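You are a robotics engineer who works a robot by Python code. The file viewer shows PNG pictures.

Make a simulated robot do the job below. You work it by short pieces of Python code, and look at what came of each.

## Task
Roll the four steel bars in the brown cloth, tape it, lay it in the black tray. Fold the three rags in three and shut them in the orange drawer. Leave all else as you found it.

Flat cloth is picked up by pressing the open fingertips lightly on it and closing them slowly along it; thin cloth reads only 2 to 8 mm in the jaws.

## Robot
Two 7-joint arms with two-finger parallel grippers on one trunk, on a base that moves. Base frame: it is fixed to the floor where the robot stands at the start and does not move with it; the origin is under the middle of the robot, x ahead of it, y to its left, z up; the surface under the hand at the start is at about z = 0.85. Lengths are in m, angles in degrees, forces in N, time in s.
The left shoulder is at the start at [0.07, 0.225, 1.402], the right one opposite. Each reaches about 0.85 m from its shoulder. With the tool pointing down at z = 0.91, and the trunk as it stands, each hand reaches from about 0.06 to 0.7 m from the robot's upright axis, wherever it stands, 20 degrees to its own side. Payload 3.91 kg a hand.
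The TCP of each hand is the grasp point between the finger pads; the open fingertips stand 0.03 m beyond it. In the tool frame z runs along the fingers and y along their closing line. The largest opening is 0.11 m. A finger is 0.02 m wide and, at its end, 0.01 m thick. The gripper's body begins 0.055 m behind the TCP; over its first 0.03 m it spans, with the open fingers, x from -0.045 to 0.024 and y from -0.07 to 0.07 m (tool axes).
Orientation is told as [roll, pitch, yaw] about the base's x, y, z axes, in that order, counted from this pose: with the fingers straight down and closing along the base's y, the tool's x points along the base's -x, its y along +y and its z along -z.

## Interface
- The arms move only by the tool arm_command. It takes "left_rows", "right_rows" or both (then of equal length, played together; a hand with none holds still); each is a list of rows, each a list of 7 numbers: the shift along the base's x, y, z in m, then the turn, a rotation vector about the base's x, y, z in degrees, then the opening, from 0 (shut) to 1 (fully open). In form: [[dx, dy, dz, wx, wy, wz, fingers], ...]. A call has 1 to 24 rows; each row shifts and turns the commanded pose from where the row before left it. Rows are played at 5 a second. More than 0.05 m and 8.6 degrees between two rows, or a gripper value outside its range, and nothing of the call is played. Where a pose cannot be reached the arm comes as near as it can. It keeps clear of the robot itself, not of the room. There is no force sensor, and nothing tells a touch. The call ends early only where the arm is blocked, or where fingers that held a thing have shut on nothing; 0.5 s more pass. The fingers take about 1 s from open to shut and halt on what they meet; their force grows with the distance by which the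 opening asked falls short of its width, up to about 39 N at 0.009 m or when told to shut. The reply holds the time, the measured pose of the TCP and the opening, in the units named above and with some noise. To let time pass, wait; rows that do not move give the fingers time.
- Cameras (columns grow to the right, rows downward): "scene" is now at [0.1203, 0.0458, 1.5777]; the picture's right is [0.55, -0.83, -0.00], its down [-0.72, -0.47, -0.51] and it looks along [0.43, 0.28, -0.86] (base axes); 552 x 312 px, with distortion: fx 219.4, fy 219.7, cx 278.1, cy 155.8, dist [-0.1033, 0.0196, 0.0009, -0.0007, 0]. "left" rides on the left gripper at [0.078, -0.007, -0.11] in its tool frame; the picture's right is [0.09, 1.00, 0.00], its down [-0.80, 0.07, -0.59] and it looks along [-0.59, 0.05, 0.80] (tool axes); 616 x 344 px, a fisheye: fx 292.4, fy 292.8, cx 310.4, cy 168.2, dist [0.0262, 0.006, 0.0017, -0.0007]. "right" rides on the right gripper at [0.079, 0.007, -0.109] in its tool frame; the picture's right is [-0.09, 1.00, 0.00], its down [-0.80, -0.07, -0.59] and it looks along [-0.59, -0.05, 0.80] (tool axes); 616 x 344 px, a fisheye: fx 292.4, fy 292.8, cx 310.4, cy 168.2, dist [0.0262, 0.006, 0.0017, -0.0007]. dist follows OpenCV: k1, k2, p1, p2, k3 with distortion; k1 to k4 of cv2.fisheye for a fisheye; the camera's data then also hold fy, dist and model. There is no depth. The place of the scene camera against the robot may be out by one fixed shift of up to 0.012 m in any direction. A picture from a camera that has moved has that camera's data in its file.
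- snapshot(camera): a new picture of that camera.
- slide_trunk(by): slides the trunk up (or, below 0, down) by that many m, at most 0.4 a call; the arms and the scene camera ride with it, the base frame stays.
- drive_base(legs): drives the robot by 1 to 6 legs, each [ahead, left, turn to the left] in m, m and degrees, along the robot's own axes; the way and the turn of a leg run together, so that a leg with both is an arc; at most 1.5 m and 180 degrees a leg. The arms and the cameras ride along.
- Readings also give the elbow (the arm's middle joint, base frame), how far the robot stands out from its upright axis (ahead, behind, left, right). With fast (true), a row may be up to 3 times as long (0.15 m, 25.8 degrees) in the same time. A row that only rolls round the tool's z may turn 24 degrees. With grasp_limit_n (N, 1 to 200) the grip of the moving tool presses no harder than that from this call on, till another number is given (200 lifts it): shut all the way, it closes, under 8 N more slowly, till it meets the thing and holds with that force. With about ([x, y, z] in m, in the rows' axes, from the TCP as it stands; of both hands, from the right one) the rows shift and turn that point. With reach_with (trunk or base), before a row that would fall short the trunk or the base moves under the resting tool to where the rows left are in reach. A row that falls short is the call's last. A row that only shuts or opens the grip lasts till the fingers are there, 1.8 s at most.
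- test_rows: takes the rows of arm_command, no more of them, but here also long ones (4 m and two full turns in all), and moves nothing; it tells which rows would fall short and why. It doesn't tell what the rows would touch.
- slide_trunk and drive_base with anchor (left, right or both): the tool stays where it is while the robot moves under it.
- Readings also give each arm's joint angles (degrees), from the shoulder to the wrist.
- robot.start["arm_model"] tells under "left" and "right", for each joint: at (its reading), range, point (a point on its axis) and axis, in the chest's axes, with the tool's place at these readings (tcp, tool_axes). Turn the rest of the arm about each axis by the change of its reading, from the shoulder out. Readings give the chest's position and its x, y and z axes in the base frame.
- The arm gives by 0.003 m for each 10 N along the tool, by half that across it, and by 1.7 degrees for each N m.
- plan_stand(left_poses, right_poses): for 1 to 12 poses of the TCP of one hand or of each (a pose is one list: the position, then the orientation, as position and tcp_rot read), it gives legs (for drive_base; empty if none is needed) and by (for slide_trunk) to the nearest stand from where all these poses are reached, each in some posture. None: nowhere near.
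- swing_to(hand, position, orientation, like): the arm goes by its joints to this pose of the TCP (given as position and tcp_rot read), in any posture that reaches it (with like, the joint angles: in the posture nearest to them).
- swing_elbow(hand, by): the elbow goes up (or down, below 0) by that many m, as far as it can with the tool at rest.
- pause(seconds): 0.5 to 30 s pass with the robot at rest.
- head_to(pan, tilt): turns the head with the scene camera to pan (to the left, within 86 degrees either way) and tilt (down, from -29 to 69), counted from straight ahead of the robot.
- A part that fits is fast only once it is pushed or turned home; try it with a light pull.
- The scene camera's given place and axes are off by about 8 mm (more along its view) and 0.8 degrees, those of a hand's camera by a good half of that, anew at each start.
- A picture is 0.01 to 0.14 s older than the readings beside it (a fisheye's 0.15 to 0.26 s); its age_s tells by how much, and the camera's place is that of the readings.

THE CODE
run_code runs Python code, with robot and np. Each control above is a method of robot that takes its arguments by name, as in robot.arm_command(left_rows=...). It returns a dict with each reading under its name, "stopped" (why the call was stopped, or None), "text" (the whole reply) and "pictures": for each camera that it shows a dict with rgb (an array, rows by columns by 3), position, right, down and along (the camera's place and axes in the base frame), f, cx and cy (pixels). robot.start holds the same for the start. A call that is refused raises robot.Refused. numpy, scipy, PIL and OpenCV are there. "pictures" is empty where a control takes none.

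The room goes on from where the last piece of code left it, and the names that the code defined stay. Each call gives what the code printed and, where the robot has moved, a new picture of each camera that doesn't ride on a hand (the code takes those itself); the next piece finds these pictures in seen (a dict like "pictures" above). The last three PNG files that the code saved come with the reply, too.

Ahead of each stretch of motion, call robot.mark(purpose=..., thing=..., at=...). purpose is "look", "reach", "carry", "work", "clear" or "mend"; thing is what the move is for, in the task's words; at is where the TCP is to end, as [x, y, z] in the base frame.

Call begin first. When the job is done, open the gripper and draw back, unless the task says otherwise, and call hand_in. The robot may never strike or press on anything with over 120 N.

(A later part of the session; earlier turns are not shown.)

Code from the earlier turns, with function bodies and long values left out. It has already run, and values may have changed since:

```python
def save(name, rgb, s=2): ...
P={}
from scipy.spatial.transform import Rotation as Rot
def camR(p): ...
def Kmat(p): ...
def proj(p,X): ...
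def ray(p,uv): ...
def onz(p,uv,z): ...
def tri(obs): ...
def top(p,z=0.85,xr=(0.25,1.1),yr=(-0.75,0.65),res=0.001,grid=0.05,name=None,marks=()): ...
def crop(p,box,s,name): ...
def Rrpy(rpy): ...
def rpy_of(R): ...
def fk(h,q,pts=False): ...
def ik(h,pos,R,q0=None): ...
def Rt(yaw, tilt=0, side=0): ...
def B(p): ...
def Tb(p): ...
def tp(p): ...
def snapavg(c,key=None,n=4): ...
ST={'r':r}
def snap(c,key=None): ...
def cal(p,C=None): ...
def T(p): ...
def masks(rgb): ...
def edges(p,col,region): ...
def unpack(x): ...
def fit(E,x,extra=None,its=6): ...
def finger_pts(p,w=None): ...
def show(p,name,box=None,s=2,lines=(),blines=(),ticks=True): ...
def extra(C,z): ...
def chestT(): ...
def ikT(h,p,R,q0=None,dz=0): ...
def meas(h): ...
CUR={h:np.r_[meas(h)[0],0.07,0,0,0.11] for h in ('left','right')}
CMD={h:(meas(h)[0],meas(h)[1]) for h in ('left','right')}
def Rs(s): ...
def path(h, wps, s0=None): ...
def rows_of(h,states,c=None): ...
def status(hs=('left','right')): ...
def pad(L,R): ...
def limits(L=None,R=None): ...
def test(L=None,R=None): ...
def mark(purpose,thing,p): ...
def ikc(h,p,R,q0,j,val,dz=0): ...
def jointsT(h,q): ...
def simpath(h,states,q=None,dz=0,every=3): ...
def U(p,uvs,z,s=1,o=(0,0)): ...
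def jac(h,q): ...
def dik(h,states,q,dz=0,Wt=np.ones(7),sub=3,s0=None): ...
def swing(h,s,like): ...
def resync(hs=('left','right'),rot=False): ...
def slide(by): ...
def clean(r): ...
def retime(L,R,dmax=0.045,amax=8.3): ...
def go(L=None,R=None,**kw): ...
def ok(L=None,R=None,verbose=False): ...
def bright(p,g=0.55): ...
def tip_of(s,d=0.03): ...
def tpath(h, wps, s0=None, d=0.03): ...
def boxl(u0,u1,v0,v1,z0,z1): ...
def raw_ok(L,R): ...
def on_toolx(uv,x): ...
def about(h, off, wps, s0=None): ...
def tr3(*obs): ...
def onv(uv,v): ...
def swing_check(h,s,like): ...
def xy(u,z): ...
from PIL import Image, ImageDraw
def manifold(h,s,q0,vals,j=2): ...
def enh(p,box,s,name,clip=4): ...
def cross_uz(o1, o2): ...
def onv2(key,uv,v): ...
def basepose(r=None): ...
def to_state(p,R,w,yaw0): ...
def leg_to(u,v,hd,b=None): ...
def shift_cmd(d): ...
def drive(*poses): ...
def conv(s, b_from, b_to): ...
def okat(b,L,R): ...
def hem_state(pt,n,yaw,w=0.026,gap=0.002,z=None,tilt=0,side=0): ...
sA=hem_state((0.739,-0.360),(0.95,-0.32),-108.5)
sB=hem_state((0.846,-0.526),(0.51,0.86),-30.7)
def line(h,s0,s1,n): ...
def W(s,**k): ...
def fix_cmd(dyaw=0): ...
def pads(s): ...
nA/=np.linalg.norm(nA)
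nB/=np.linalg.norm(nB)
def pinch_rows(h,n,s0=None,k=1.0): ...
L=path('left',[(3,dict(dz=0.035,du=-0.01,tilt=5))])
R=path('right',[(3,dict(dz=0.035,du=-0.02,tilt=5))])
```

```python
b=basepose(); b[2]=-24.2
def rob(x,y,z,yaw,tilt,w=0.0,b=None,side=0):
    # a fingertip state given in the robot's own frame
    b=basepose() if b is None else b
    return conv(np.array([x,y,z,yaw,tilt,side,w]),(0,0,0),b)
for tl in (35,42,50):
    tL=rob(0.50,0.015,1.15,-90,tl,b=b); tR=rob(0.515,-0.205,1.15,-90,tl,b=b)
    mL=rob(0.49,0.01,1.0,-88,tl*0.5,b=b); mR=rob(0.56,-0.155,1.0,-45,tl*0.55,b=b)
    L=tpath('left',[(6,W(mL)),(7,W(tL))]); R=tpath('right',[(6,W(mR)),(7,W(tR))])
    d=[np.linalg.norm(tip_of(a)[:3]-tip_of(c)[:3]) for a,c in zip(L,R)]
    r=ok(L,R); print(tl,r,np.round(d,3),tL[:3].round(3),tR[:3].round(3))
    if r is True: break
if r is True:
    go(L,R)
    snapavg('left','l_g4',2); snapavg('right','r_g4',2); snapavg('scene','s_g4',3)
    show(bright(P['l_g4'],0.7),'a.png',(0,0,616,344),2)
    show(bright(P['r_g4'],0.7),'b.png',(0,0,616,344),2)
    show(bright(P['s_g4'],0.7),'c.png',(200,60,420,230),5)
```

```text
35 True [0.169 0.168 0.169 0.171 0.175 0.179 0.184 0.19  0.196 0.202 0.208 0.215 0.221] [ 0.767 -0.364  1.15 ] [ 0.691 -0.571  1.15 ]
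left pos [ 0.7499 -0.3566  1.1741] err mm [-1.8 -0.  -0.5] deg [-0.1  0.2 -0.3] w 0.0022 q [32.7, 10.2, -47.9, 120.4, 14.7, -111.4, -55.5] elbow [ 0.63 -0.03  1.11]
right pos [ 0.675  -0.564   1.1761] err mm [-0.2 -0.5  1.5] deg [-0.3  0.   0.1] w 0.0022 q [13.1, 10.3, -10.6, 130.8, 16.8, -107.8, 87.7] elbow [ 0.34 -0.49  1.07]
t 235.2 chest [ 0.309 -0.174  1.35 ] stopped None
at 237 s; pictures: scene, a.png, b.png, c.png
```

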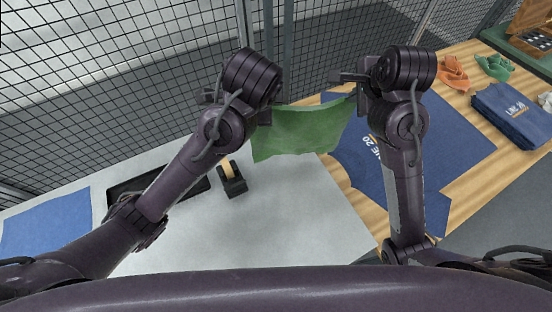

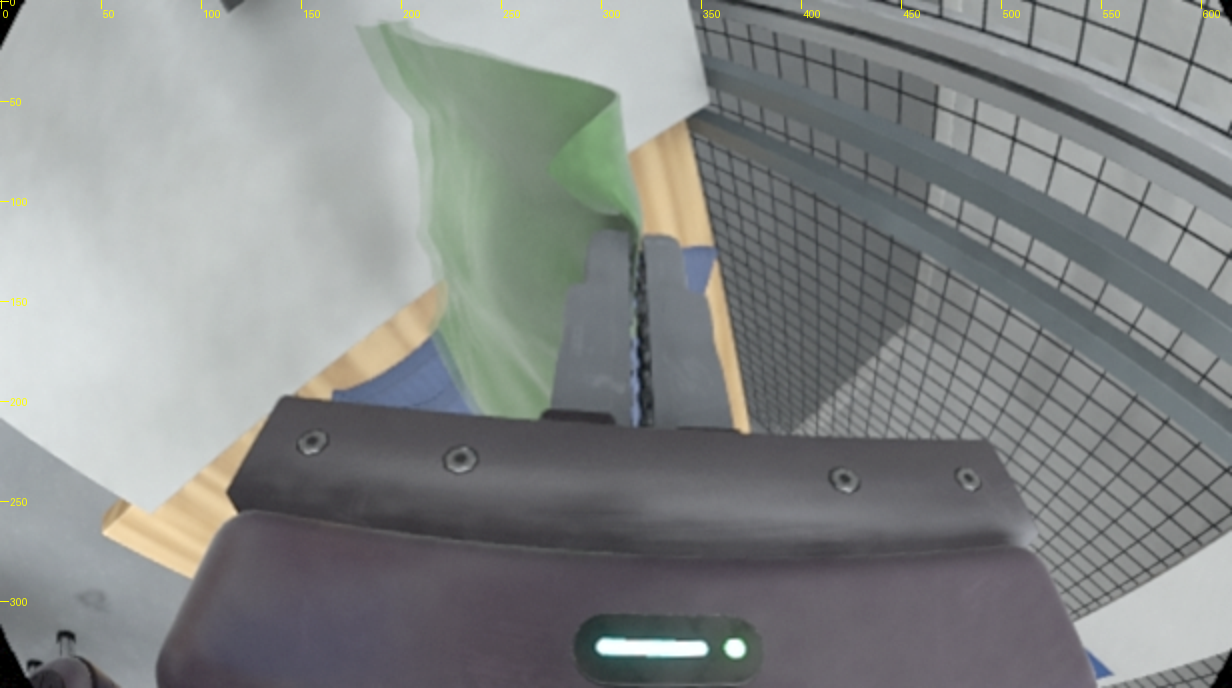

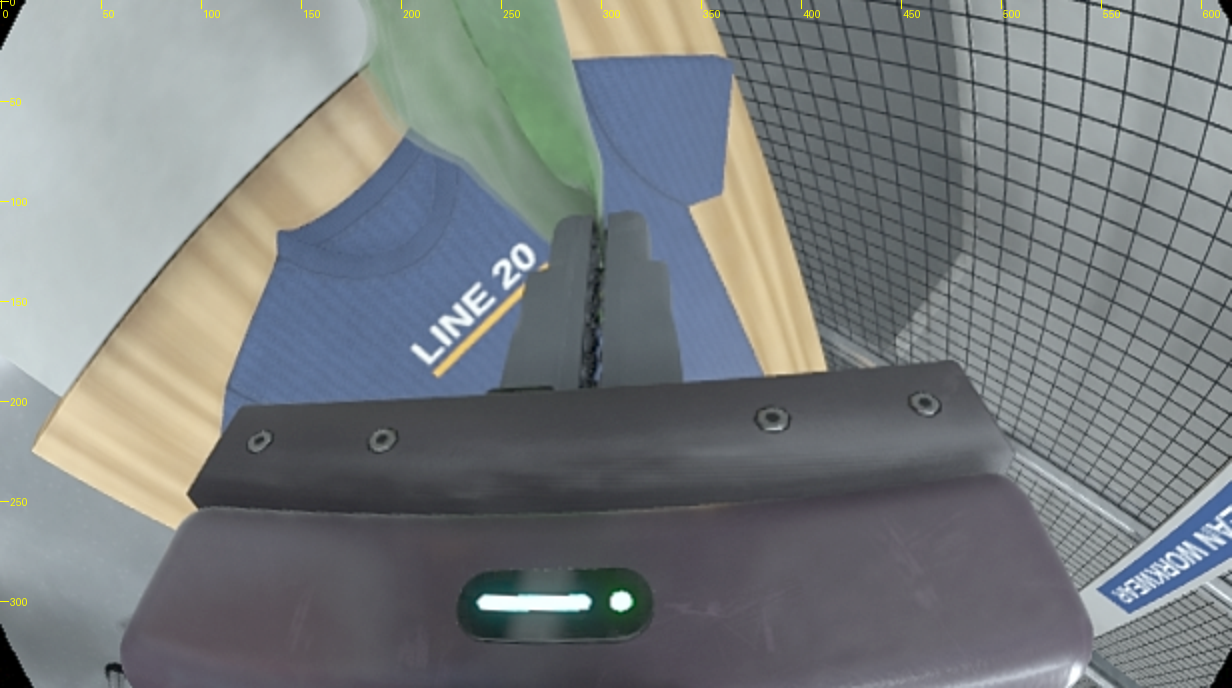

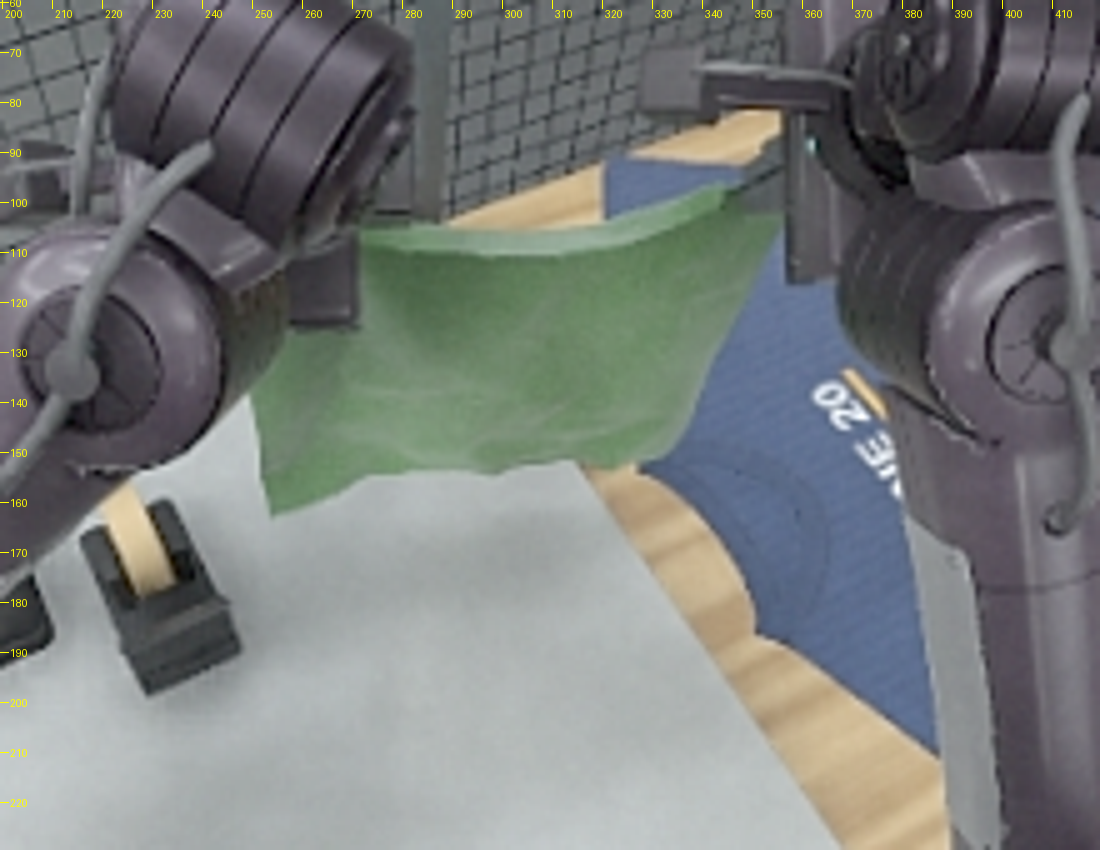

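```python
def heading(r=None):
    a=Tb((r or ST['r'])['chest axes'][0]); return np.degrees(np.arctan2(a[1],a[0]))
def basepose(r=None):
    r=r or ST['r']; c=Tb(r['chest position']); h=heading(r); th=np.radians(h)
    return np.array([c[0]-0.005*np.cos(th)-0.002*np.sin(th),c[1]-0.005*np.sin(th)+0.002*np.cos(th),h])
print(basepose())
mark('carry','the green rag',(0.57,-0.05,1.17))
drive((0.14,-0.16,-24),(0.06,0.04,0))
snap('scene','s_g5'); snap('left','l_g5'); snap('right','r_g5')
show(bright(P['l_g5'],0.7),'a.png',(0,0,616,344),2)
show(bright(P['r_g5'],0.7),'b.png',(0,0,616,344),2)
show(bright(P['s_g5'],0.7),'c.png',(200,60,420,230),5)
print(CUR)
```

```text
[  0.30514943  -0.17036715 -24.03607933]
base [ 0.064  0.039 -0.596] []
left pos [0.5466 0.0446 1.1741] err mm [-1.6 -0.9 -0.5] deg [ 0.1 -0.  -0.4] w 0.0022 q [32.9, 10.3, -48.1, 120.2, 14.6, -111.5, -55.3] elbow [0.31 0.3  1.11]
right pos [ 0.5602 -0.1751  1.1761] err mm [-0.  -0.4  1.5] deg [-0.3 -0.1 -0.1] w 0.0022 q [13.0, 10.4, -10.7, 130.7, 16.8, -107.7, 87.8] elbow [ 0.22 -0.24  1.07]
t 240.3 chest [0.069 0.037 1.35 ] stopped None
{'left': array([  0.54819768,   0.04549112,   1.17457456, -90.92784983,  34.99647006,  -0.53217719,   0.        ]), 'right': array([  0.56027798,  -0.17468851,   1.17457456, -90.92784983,  34.99647006,  -0.53217719,   0.        ])}
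at 242 s; pictures: scene, a.png, b.png, c.png
```

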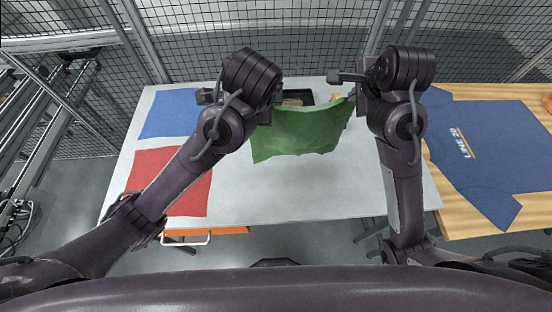

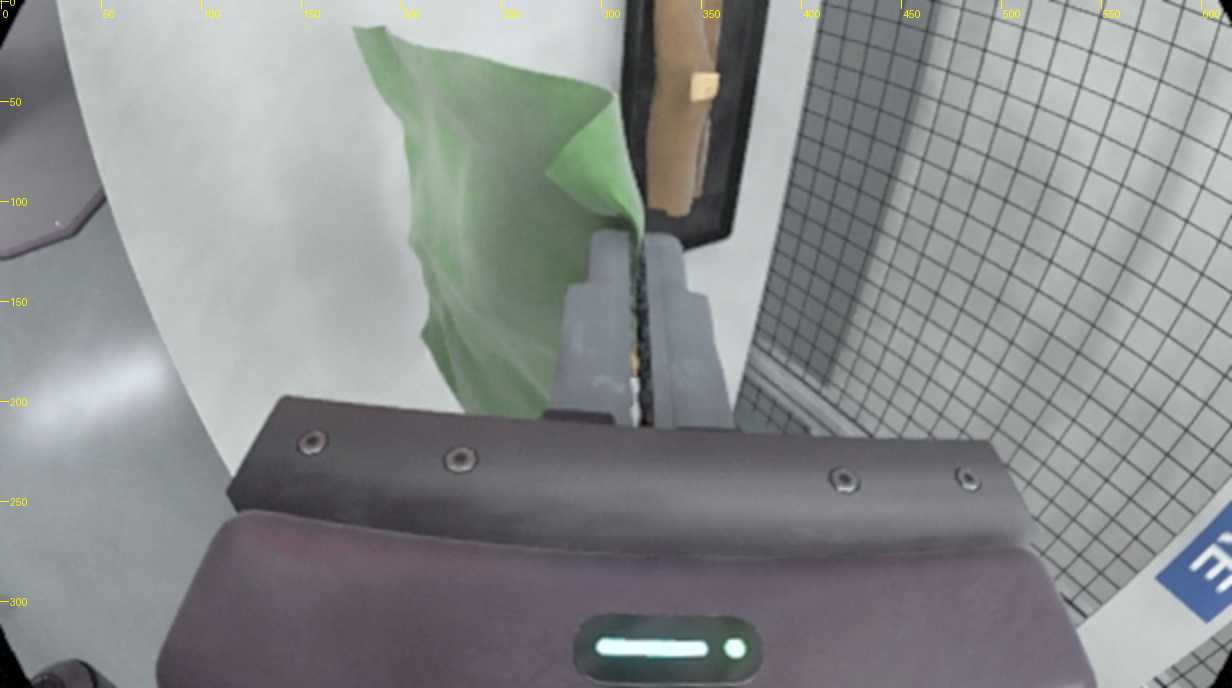

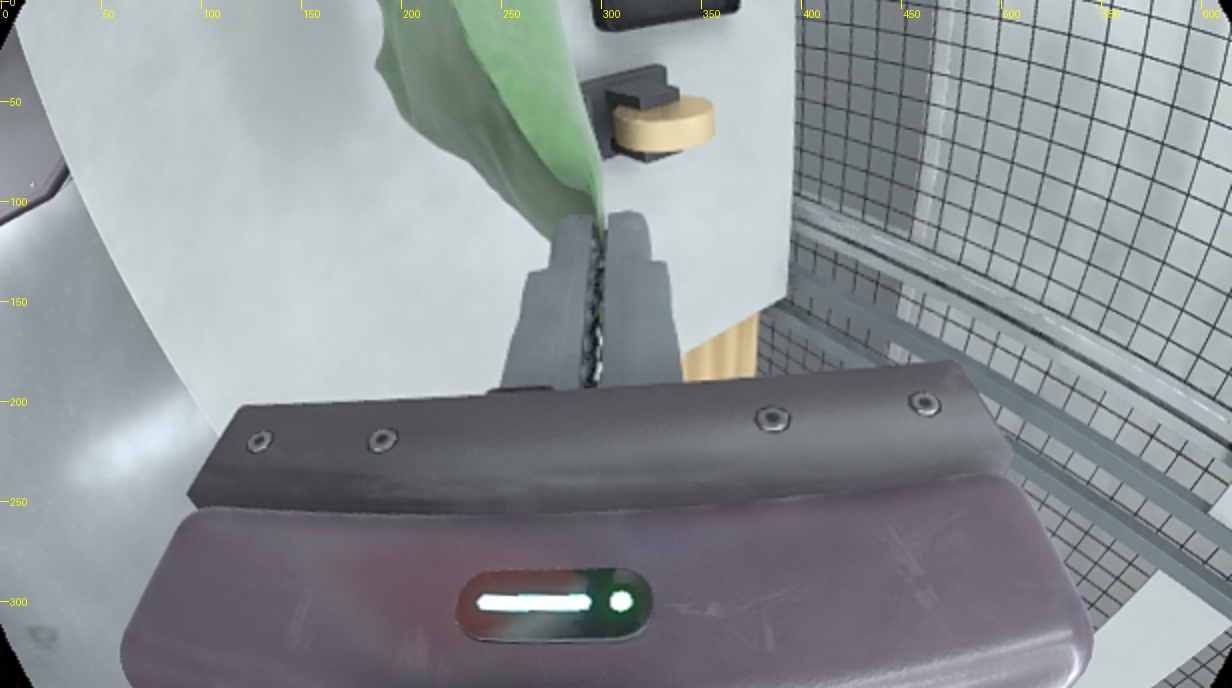

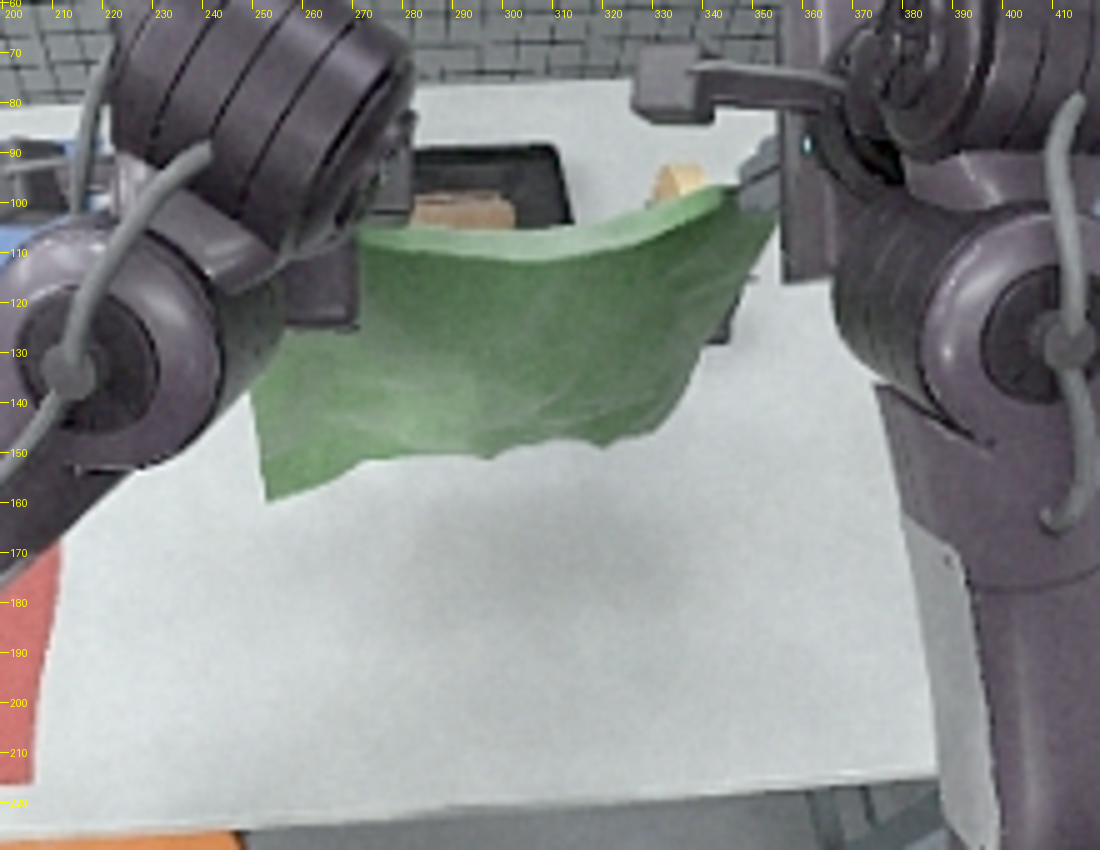

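```python
tr3(('l_g5',(176.5,14)),('s_g5',(253,160)))
vc=0.045; sp=0.113
def both(wps,sp=None,vc=None,s0=(None,None),d=0.03):
    # same way points for both hands; 'v' and 'sp' in a way point give the centre and half span
    out=[]
    for h,sg,s in (('left',1,s0[0]),('right',-1,s0[1])):
        ws=[]; c,p=vc,sp
        for n,dd in wps:
            dd=dict(dd); c=dd.pop('v',c); p=dd.pop('sp',p)
            if c is not None: dd['v']=c+sg*p
            dd.update(dd.pop(h[0].upper(),{})); dd.pop('L',None); dd.pop('R',None)
            ws.append((n,dd))
        out.append(tpath(h,ws,s0=s,d=d))
    return out
L,R=both([(6,dict(u=0.675,z=1.115,tilt=33,yaw=-90,side=0)),(3,dict(u=0.63,z=1.065,tilt=30)),(9,dict(u=0.41,z=0.92,tilt=12))],sp=sp,vc=vc)
print(ok(L,R))
mark('work','the green rag',(0.41,0.045,0.95))
go(L,R)
snapavg('scene','s_g6',3); snap('left','l_g6'); snap('right','r_g6')
show(bright(P['l_g6'],0.7),'a.png',(0,0,616,344),2)
show(bright(P['r_g6'],0.7),'b.png',(0,0,616,344),2)
top(T(bright(P['s_g6'],0.7)),z=0.85,name='c.png',xr=(0.35,0.75),yr=(-0.18,0.27),res=0.0005,grid=0.05)
```

```text
[0.537  0.083  0.9351] [array([1.6, 2.3]), array([-0.8,  0.5])]
True
left pos [0.4026 0.1569 0.9485] err mm [-1.2 -1.1 -0.8] deg [-0.3  0.1 -0.5] w 0.0022 q [-16.8, 21.5, -32.2, 128.4, 19.2, -93.1, -71.1] elbow [0.07 0.36 1.07]
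right pos [ 0.4039 -0.0683  0.9503] err mm [ 0.2 -0.3  1. ] deg [-0.3  0.  -0. ] w 0.0022 q [-9.6, 23.7, -40.9, 126.3, 25.1, -95.2, 110.5] elbow [ 0.1  -0.3   1.07]
t 247.4 chest [0.068 0.036 1.35 ] stopped None
at 248 s; pictures: scene, a.png, b.png, c.png
```

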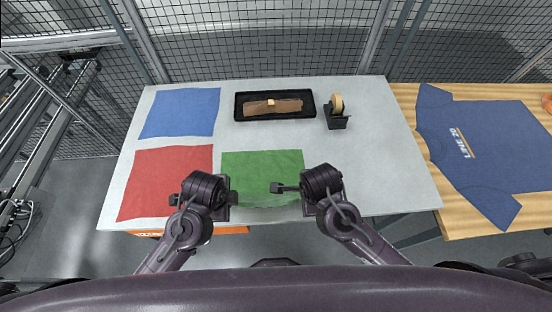

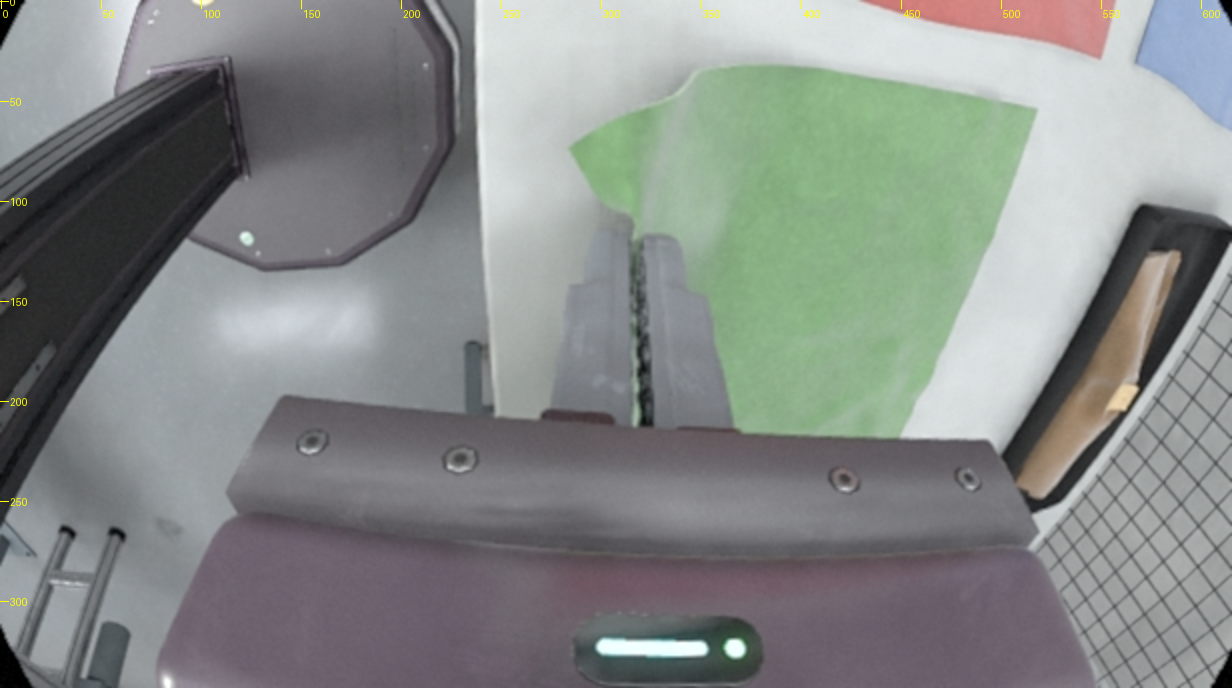

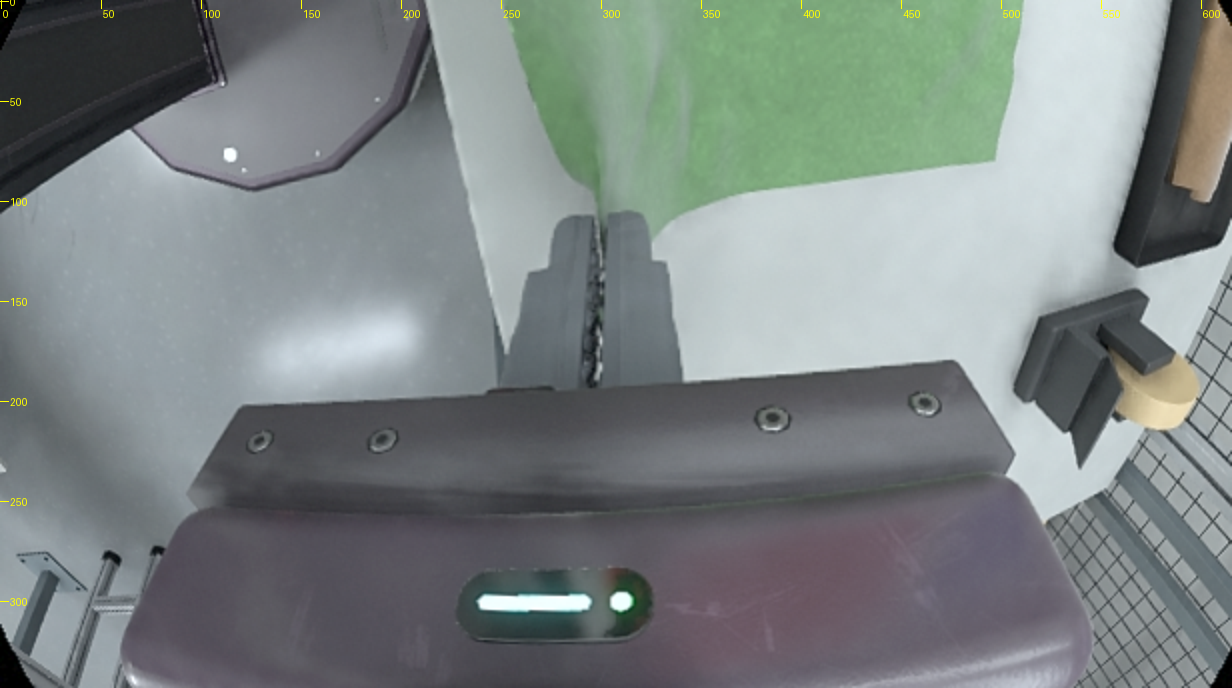

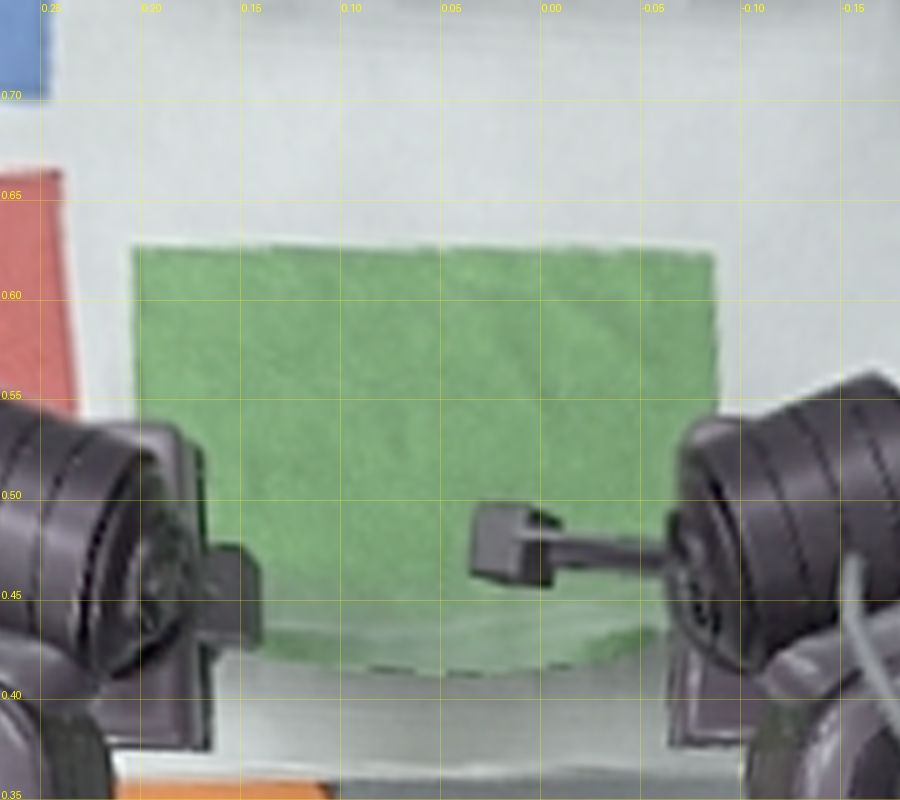

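```python
for tl in (-14,-11,-8):
    L,R=both([(3,dict(u=0.455,z=0.919,tilt=3)),(3,dict(u=0.495,z=0.896,tilt=tl*0.7)),(3,dict(u=0.512,z=0.868,tilt=tl))],sp=0.1135,vc=0.048)
    r=ok(L,R); print(tl,r)
    if r is True: break
mark('work','the green rag',(0.519,0.048,0.897))
go(L,R)
snapavg('scene','s_g7',3); snap('left','l_g7'); snap('right','r_g7')
show(bright(P['l_g7'],0.8),'a.png',(130,0,520,210),3)
show(bright(P['r_g7'],0.8),'b.png',(110,0,500,210),3)
top(T(bright(P['s_g7'],0.7)),z=0.855,name='c.png',xr=(0.38,0.68),yr=(-0.13,0.24),res=0.0004,grid=0.02)
```

```text
-14 True
left pos [0.5179 0.1601 0.8966] err mm [-1.4 -1.4 -0.5] deg [ 0.   0.1 -0.3] w 0.0022 q [10.7, -2.0, -15.7, 86.1, 13.6, -110.9, -87.3] elbow [0.21 0.24 1.06]
right pos [ 0.5199 -0.0664  0.8988] err mm [ 0.7 -0.9  1.7] deg [-0.3 -0.3  0.2] w 0.0022 q [13.4, -2.5, -21.7, 83.3, 20.4, -110.6, 90.7] elbow [ 0.22 -0.17  1.06]
t 250.3 chest [0.07  0.037 1.35 ] stopped None
at 250 s; pictures: scene, a.png, b.png, c.png
```

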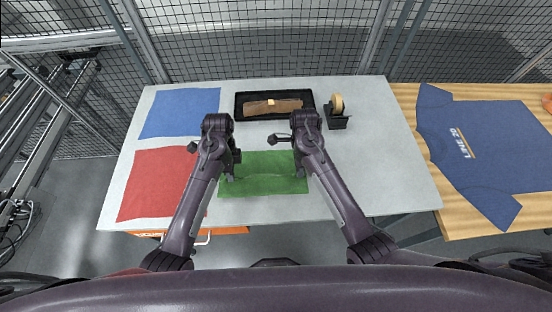

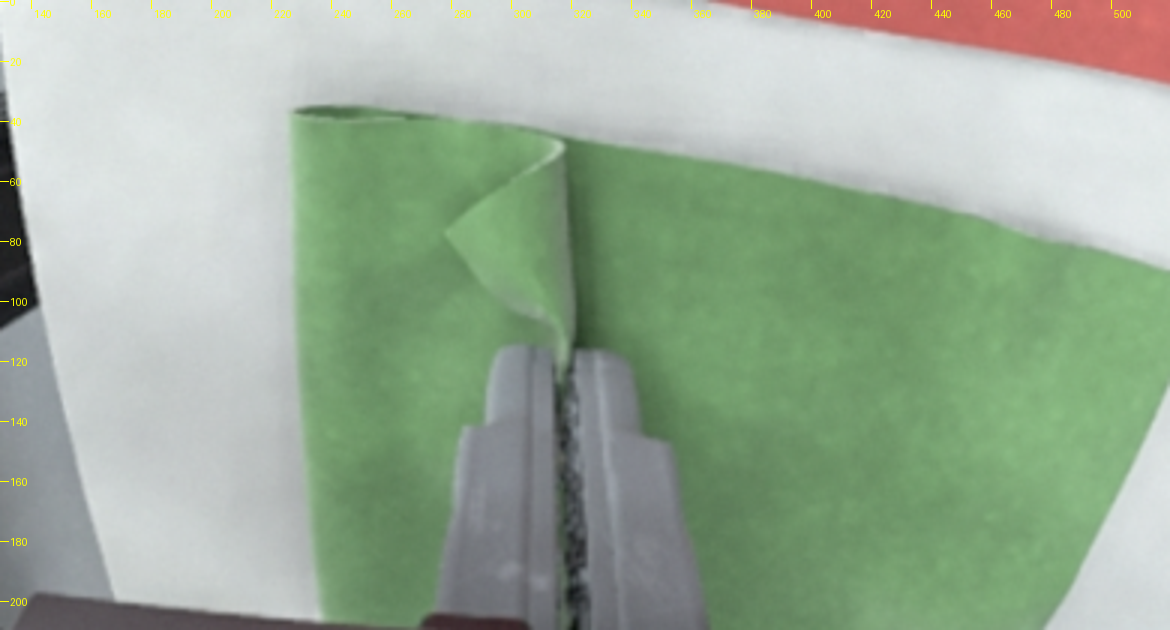

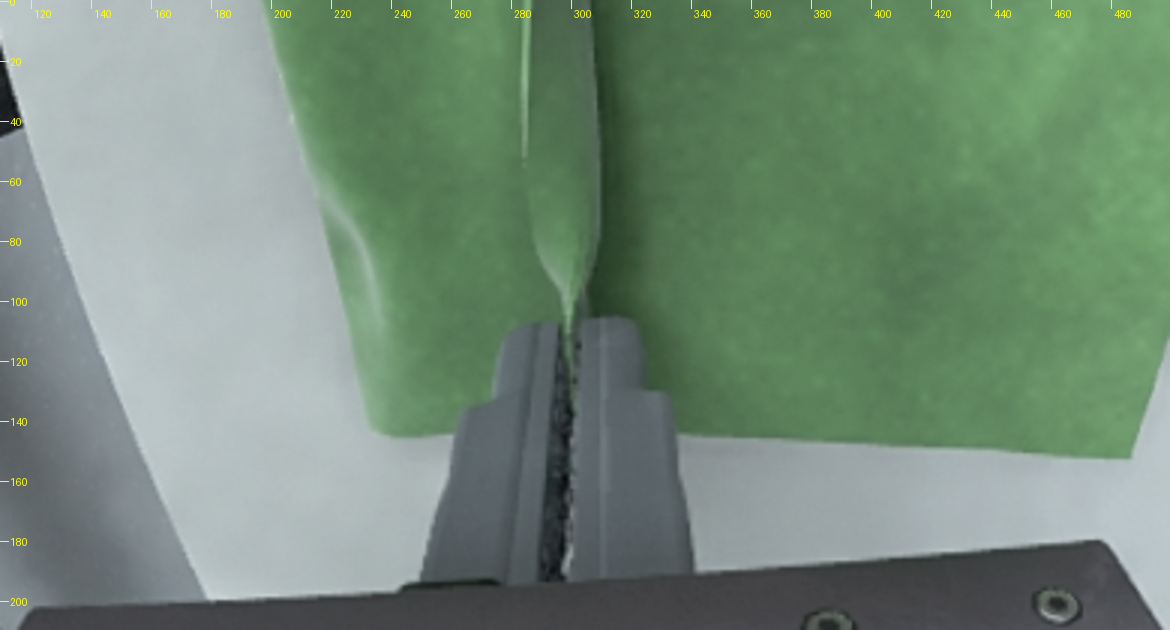

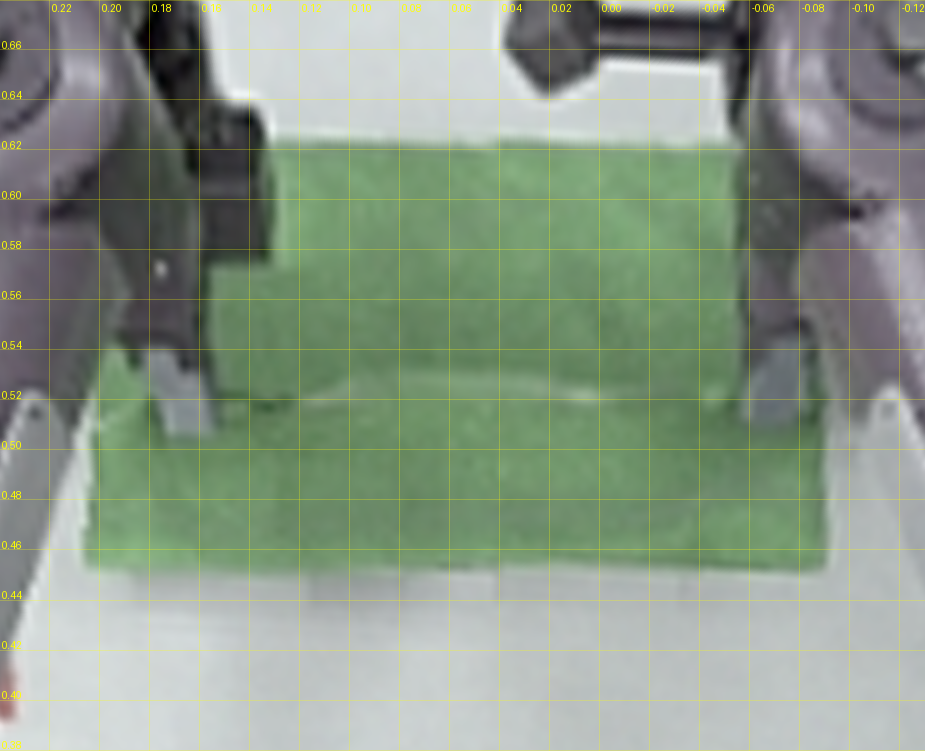

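```python
mark('clear','the green rag',(0.56,0.048,0.92))
L,R=both([(1,dict(z=0.865,w=0.012,du=0.005)),(3,dict(du=0.012,w=0.026)),(4,dict(u=0.565,z=0.895,tilt=-5))])
go(L,R)
snapavg('scene','s_g8',3); snap('left','l_g8'); snap('right','r_g8')
show(bright(P['l_g8'],0.8),'a.png',(130,0,520,210),3)
show(bright(P['r_g8'],0.8),'b.png',(110,0,500,210),3)
top(T(bright(P['s_g8'],0.7)),z=0.855,name='c.png',xr=(0.38,0.68),yr=(-0.13,0.24),res=0.0004,grid=0.02)
```

```text
left pos [0.5663 0.16   0.9243] err mm [-1.3 -1.5 -0.6] deg [-0.1  0.2 -0.3] w 0.0259 q [15.0, -2.0, -15.4, 86.2, 12.7, -106.3, -86.8] elbow [0.23 0.24 1.06]
right pos [ 0.5676 -0.0663  0.9259] err mm [-0.  -0.8  1. ] deg [-0.   0.2  0.2] w 0.0263 q [17.7, -2.8, -21.4, 83.0, 20.6, -106.2, 90.2] elbow [ 0.24 -0.17  1.07]
t 253.0 chest [0.071 0.037 1.35 ] stopped None
at 253 s; pictures: scene, a.png, b.png, c.png
```

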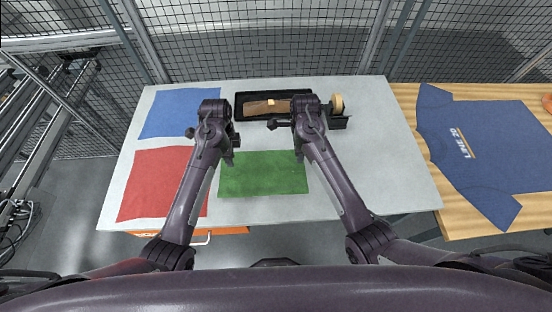

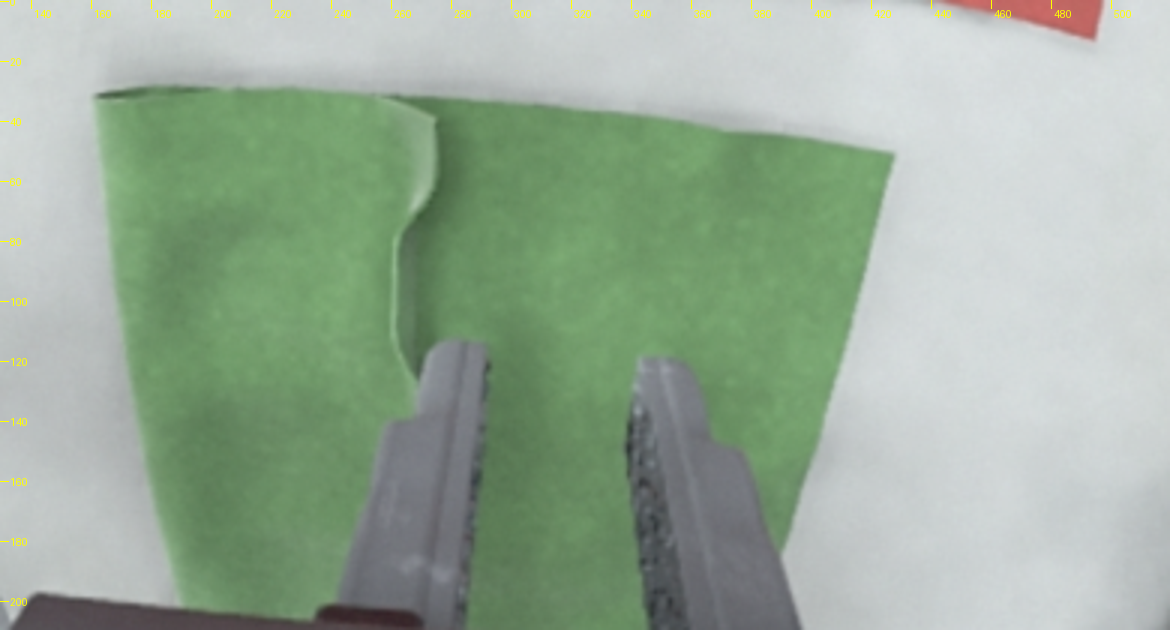

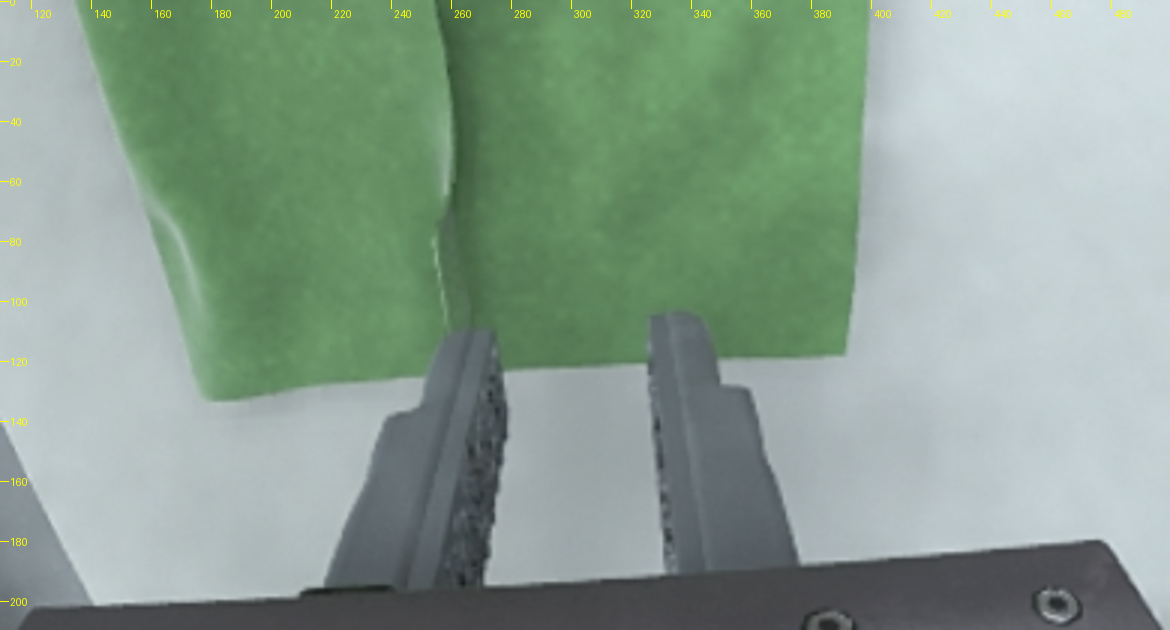

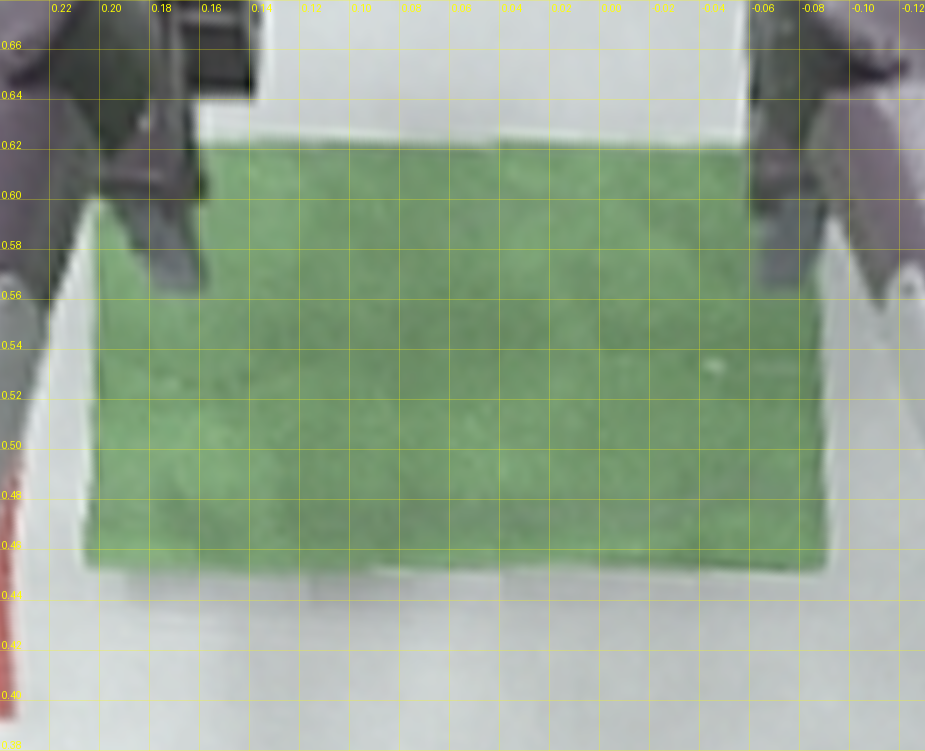

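```python
from scipy.ndimage import map_coordinates
def colour_score(rgb,col):
    r,g,b=[np.asarray(rgb)[...,i].astype(float) for i in range(3)]; s=r+g+b+1
    return {'green':(g-(r+b)/2)/s,'red':(r-(g+b)/2)/s,'blue':(b-r)/s}[col]
def scan(key,col,p0,p1,z=0.849,n=240):
    # last point on the cloth along the line p0 (inside) -> p1 (outside)
    q=T(P[key]); pts=np.c_[np.linspace(p0,p1,n),np.full(n,z)]; uv=np.array(proj(q,pts))
    sc=map_coordinates(colour_score(q['rgb'],col),[uv[:,1],uv[:,0]],order=1,mode='nearest')
    hi=np.median(sc[:n//6]); lo=np.median(sc[-n//6:]); i=np.where(sc>(hi+lo)/2)[0]
    return pts[i[-1],:2] if len(i) and hi-lo>0.03 else np.array([np.nan,np.nan])
for v in (0.19,0.168,0.15): print('L',v,scan('l_g8','green',(0.59,v),(0.66,v)))
for v in (-0.03,-0.052,-0.07): print('R',v,scan('r_g8','green',(0.59,v),(0.66,v)))
print(scan('l_g8','green',(0.61,0.17),(0.61,0.225)),scan('r_g8','green',(0.612,-0.05),(0.612,-0.12)))
uL=scan('l_g8','green',(0.59,0.168),(0.66,0.168))[0]; uR=scan('r_g8','green',(0.59,-0.052),(0.66,-0.052))[0]
sL=hem_state((uL,0.168),(-1,0),-90,gap=0.003); sR=hem_state((uR,-0.052),(-1,0),-90,gap=0.003)
sL[:2]+=[0.0008,0.001]
L=path('left',[(3,W(sL,dz=0.018)),(3,W(sL))]); R=path('right',[(3,W(sR,dz=0.018)),(3,W(sR))])
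print(sL,sR,ok(L,R))
mark('reach','the green rag',sL)
go(L,R)
snap('left','l_g9'); snap('right','r_g9')
def pair(kl,kr,name='a.png',box=(150,10,470,210),s=2.5,gamma=0.8):
    w=int((box[2]-box[0])*s); hh=int((box[3]-box[1])*s); Wm=Image.new('RGB',(2*w+10,hh))
    for i,k in enumerate((kl,kr)): Wm.paste(Image.fromarray(bright(P[k],gamma)['rgb']).crop(box).resize((w,hh),Image.BICUBIC),(i*(w+10),0))
    Wm.save(name)
pair('l_g9','r_g9')
```

```text
L 0.19 [0.6260251 0.19     ]
L 0.168 [0.6260251 0.168    ]
L 0.15 [0.6260251 0.15     ]
R -0.03 [ 0.62426778 -0.03      ]
R -0.052 [ 0.62368201 -0.052     ]
R -0.07 [ 0.62338912 -0.07      ]
[0.61       0.20382845] [ 0.612      -0.08924686]
[  0.6168251   0.169       0.8781    -90.          0.          0.          0.026    ] [  0.61368201  -0.052        0.8781     -90.           0.           0.           0.026     ] True
left pos [0.6153 0.1676 0.8813] err mm [-1.5 -1.4  3.2] deg [-0.1 -0.2 -0.3] w 0.0259 q [20.1, -3.9, -11.7, 72.2, 10.6, -92.4, -87.9] elbow [0.26 0.24 1.08]
right pos [ 0.6131 -0.0527  0.8814] err mm [-0.6 -0.7  3.3] deg [-0.5 -0.2  0.2] w 0.0263 q [22.8, -7.2, -19.0, 67.6, 20.0, -91.3, 89.6] elbow [ 0.27 -0.15  1.08]
t 254.5 chest [0.069 0.037 1.35 ] stopped None
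at 255 s; pictures: scene, a.png
```

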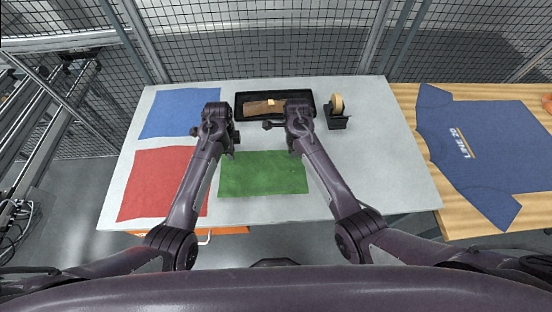

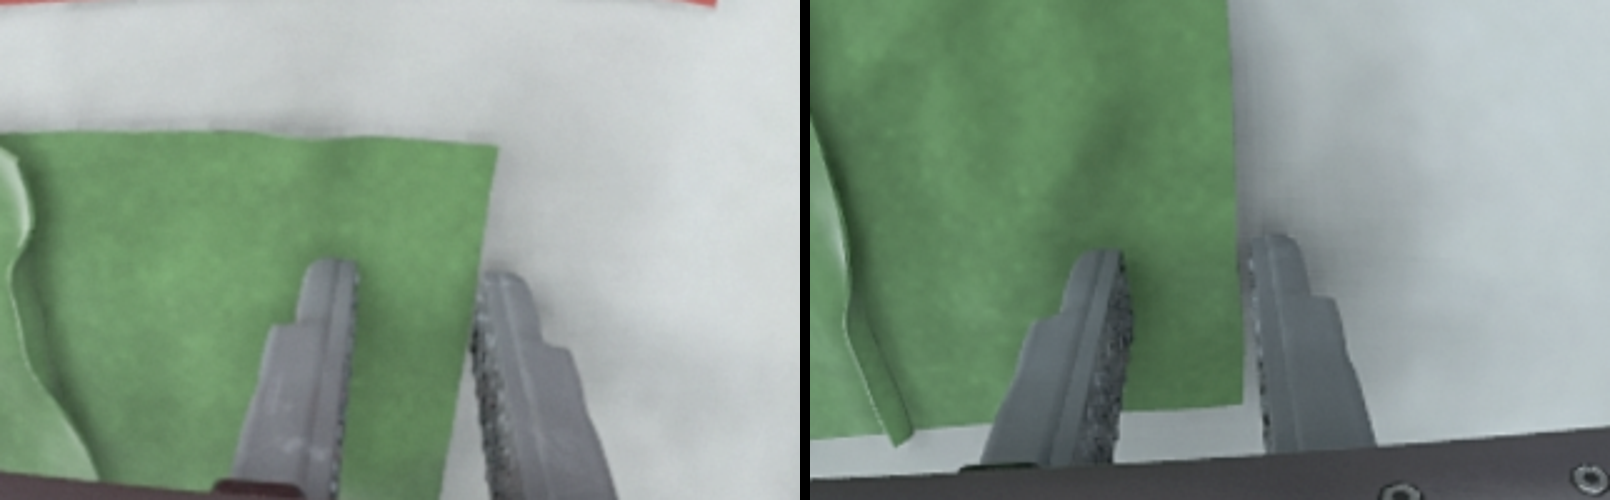

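```python
mark('work','the green rag',(0.467,0.058,0.893))
L=pinch_rows('left',(-1,0)); R=pinch_rows('right',(-1,0))
L2,R2=both([(3,dict(u=0.585,z=0.885,tilt=8)),(3,dict(u=0.54,z=0.903,tilt=18)),(3,dict(u=0.50,z=0.891,tilt=27)),(3,dict(u=0.482,z=0.870,tilt=32))],sp=0.1112,vc=0.0585,s0=(L[-1],R[-1]))
print(ok(np.r_[L,L2],np.r_[R,R2]))
go(L,R,quiet=True); wl,wr=ST['r']['left_gripper_width'],ST['r']['right_gripper_width']; print(wl,wr)
if min(wl,wr)>0.001:
    go(L2,R2)
snapavg('scene','s_g10',3); snap('left','l_g10'); snap('right','r_g10')
pair('l_g10','r_g10')
top(T(bright(P['s_g10'],0.7)),z=0.857,name='c.png',xr=(0.38,0.68),yr=(-0.13,0.24),res=0.0004,grid=0.02)
```

```text
True
0.0022 0.0022
left pos [0.4639 0.1686 0.895 ] err mm [-2.2 -1.1 -0.4] deg [ 0.3  0.1 -0.2] w 0.0022 q [-18.1, 21.4, -34.1, 116.6, 30.3, -61.3, -79.5] elbow [0.07 0.36 1.08]
right pos [ 0.4659 -0.0538  0.8973] err mm [-0.2 -1.1  1.9] deg [-0.3 -0.2 -0. ] w 0.0022 q [-3.7, 26.1, -52.7, 112.6, 38.7, -66.3, 108.9] elbow [ 0.13 -0.31  1.07]
t 259.9 chest [0.068 0.037 1.35 ] stopped None
at 260 s; pictures: scene, a.png, c.png
```

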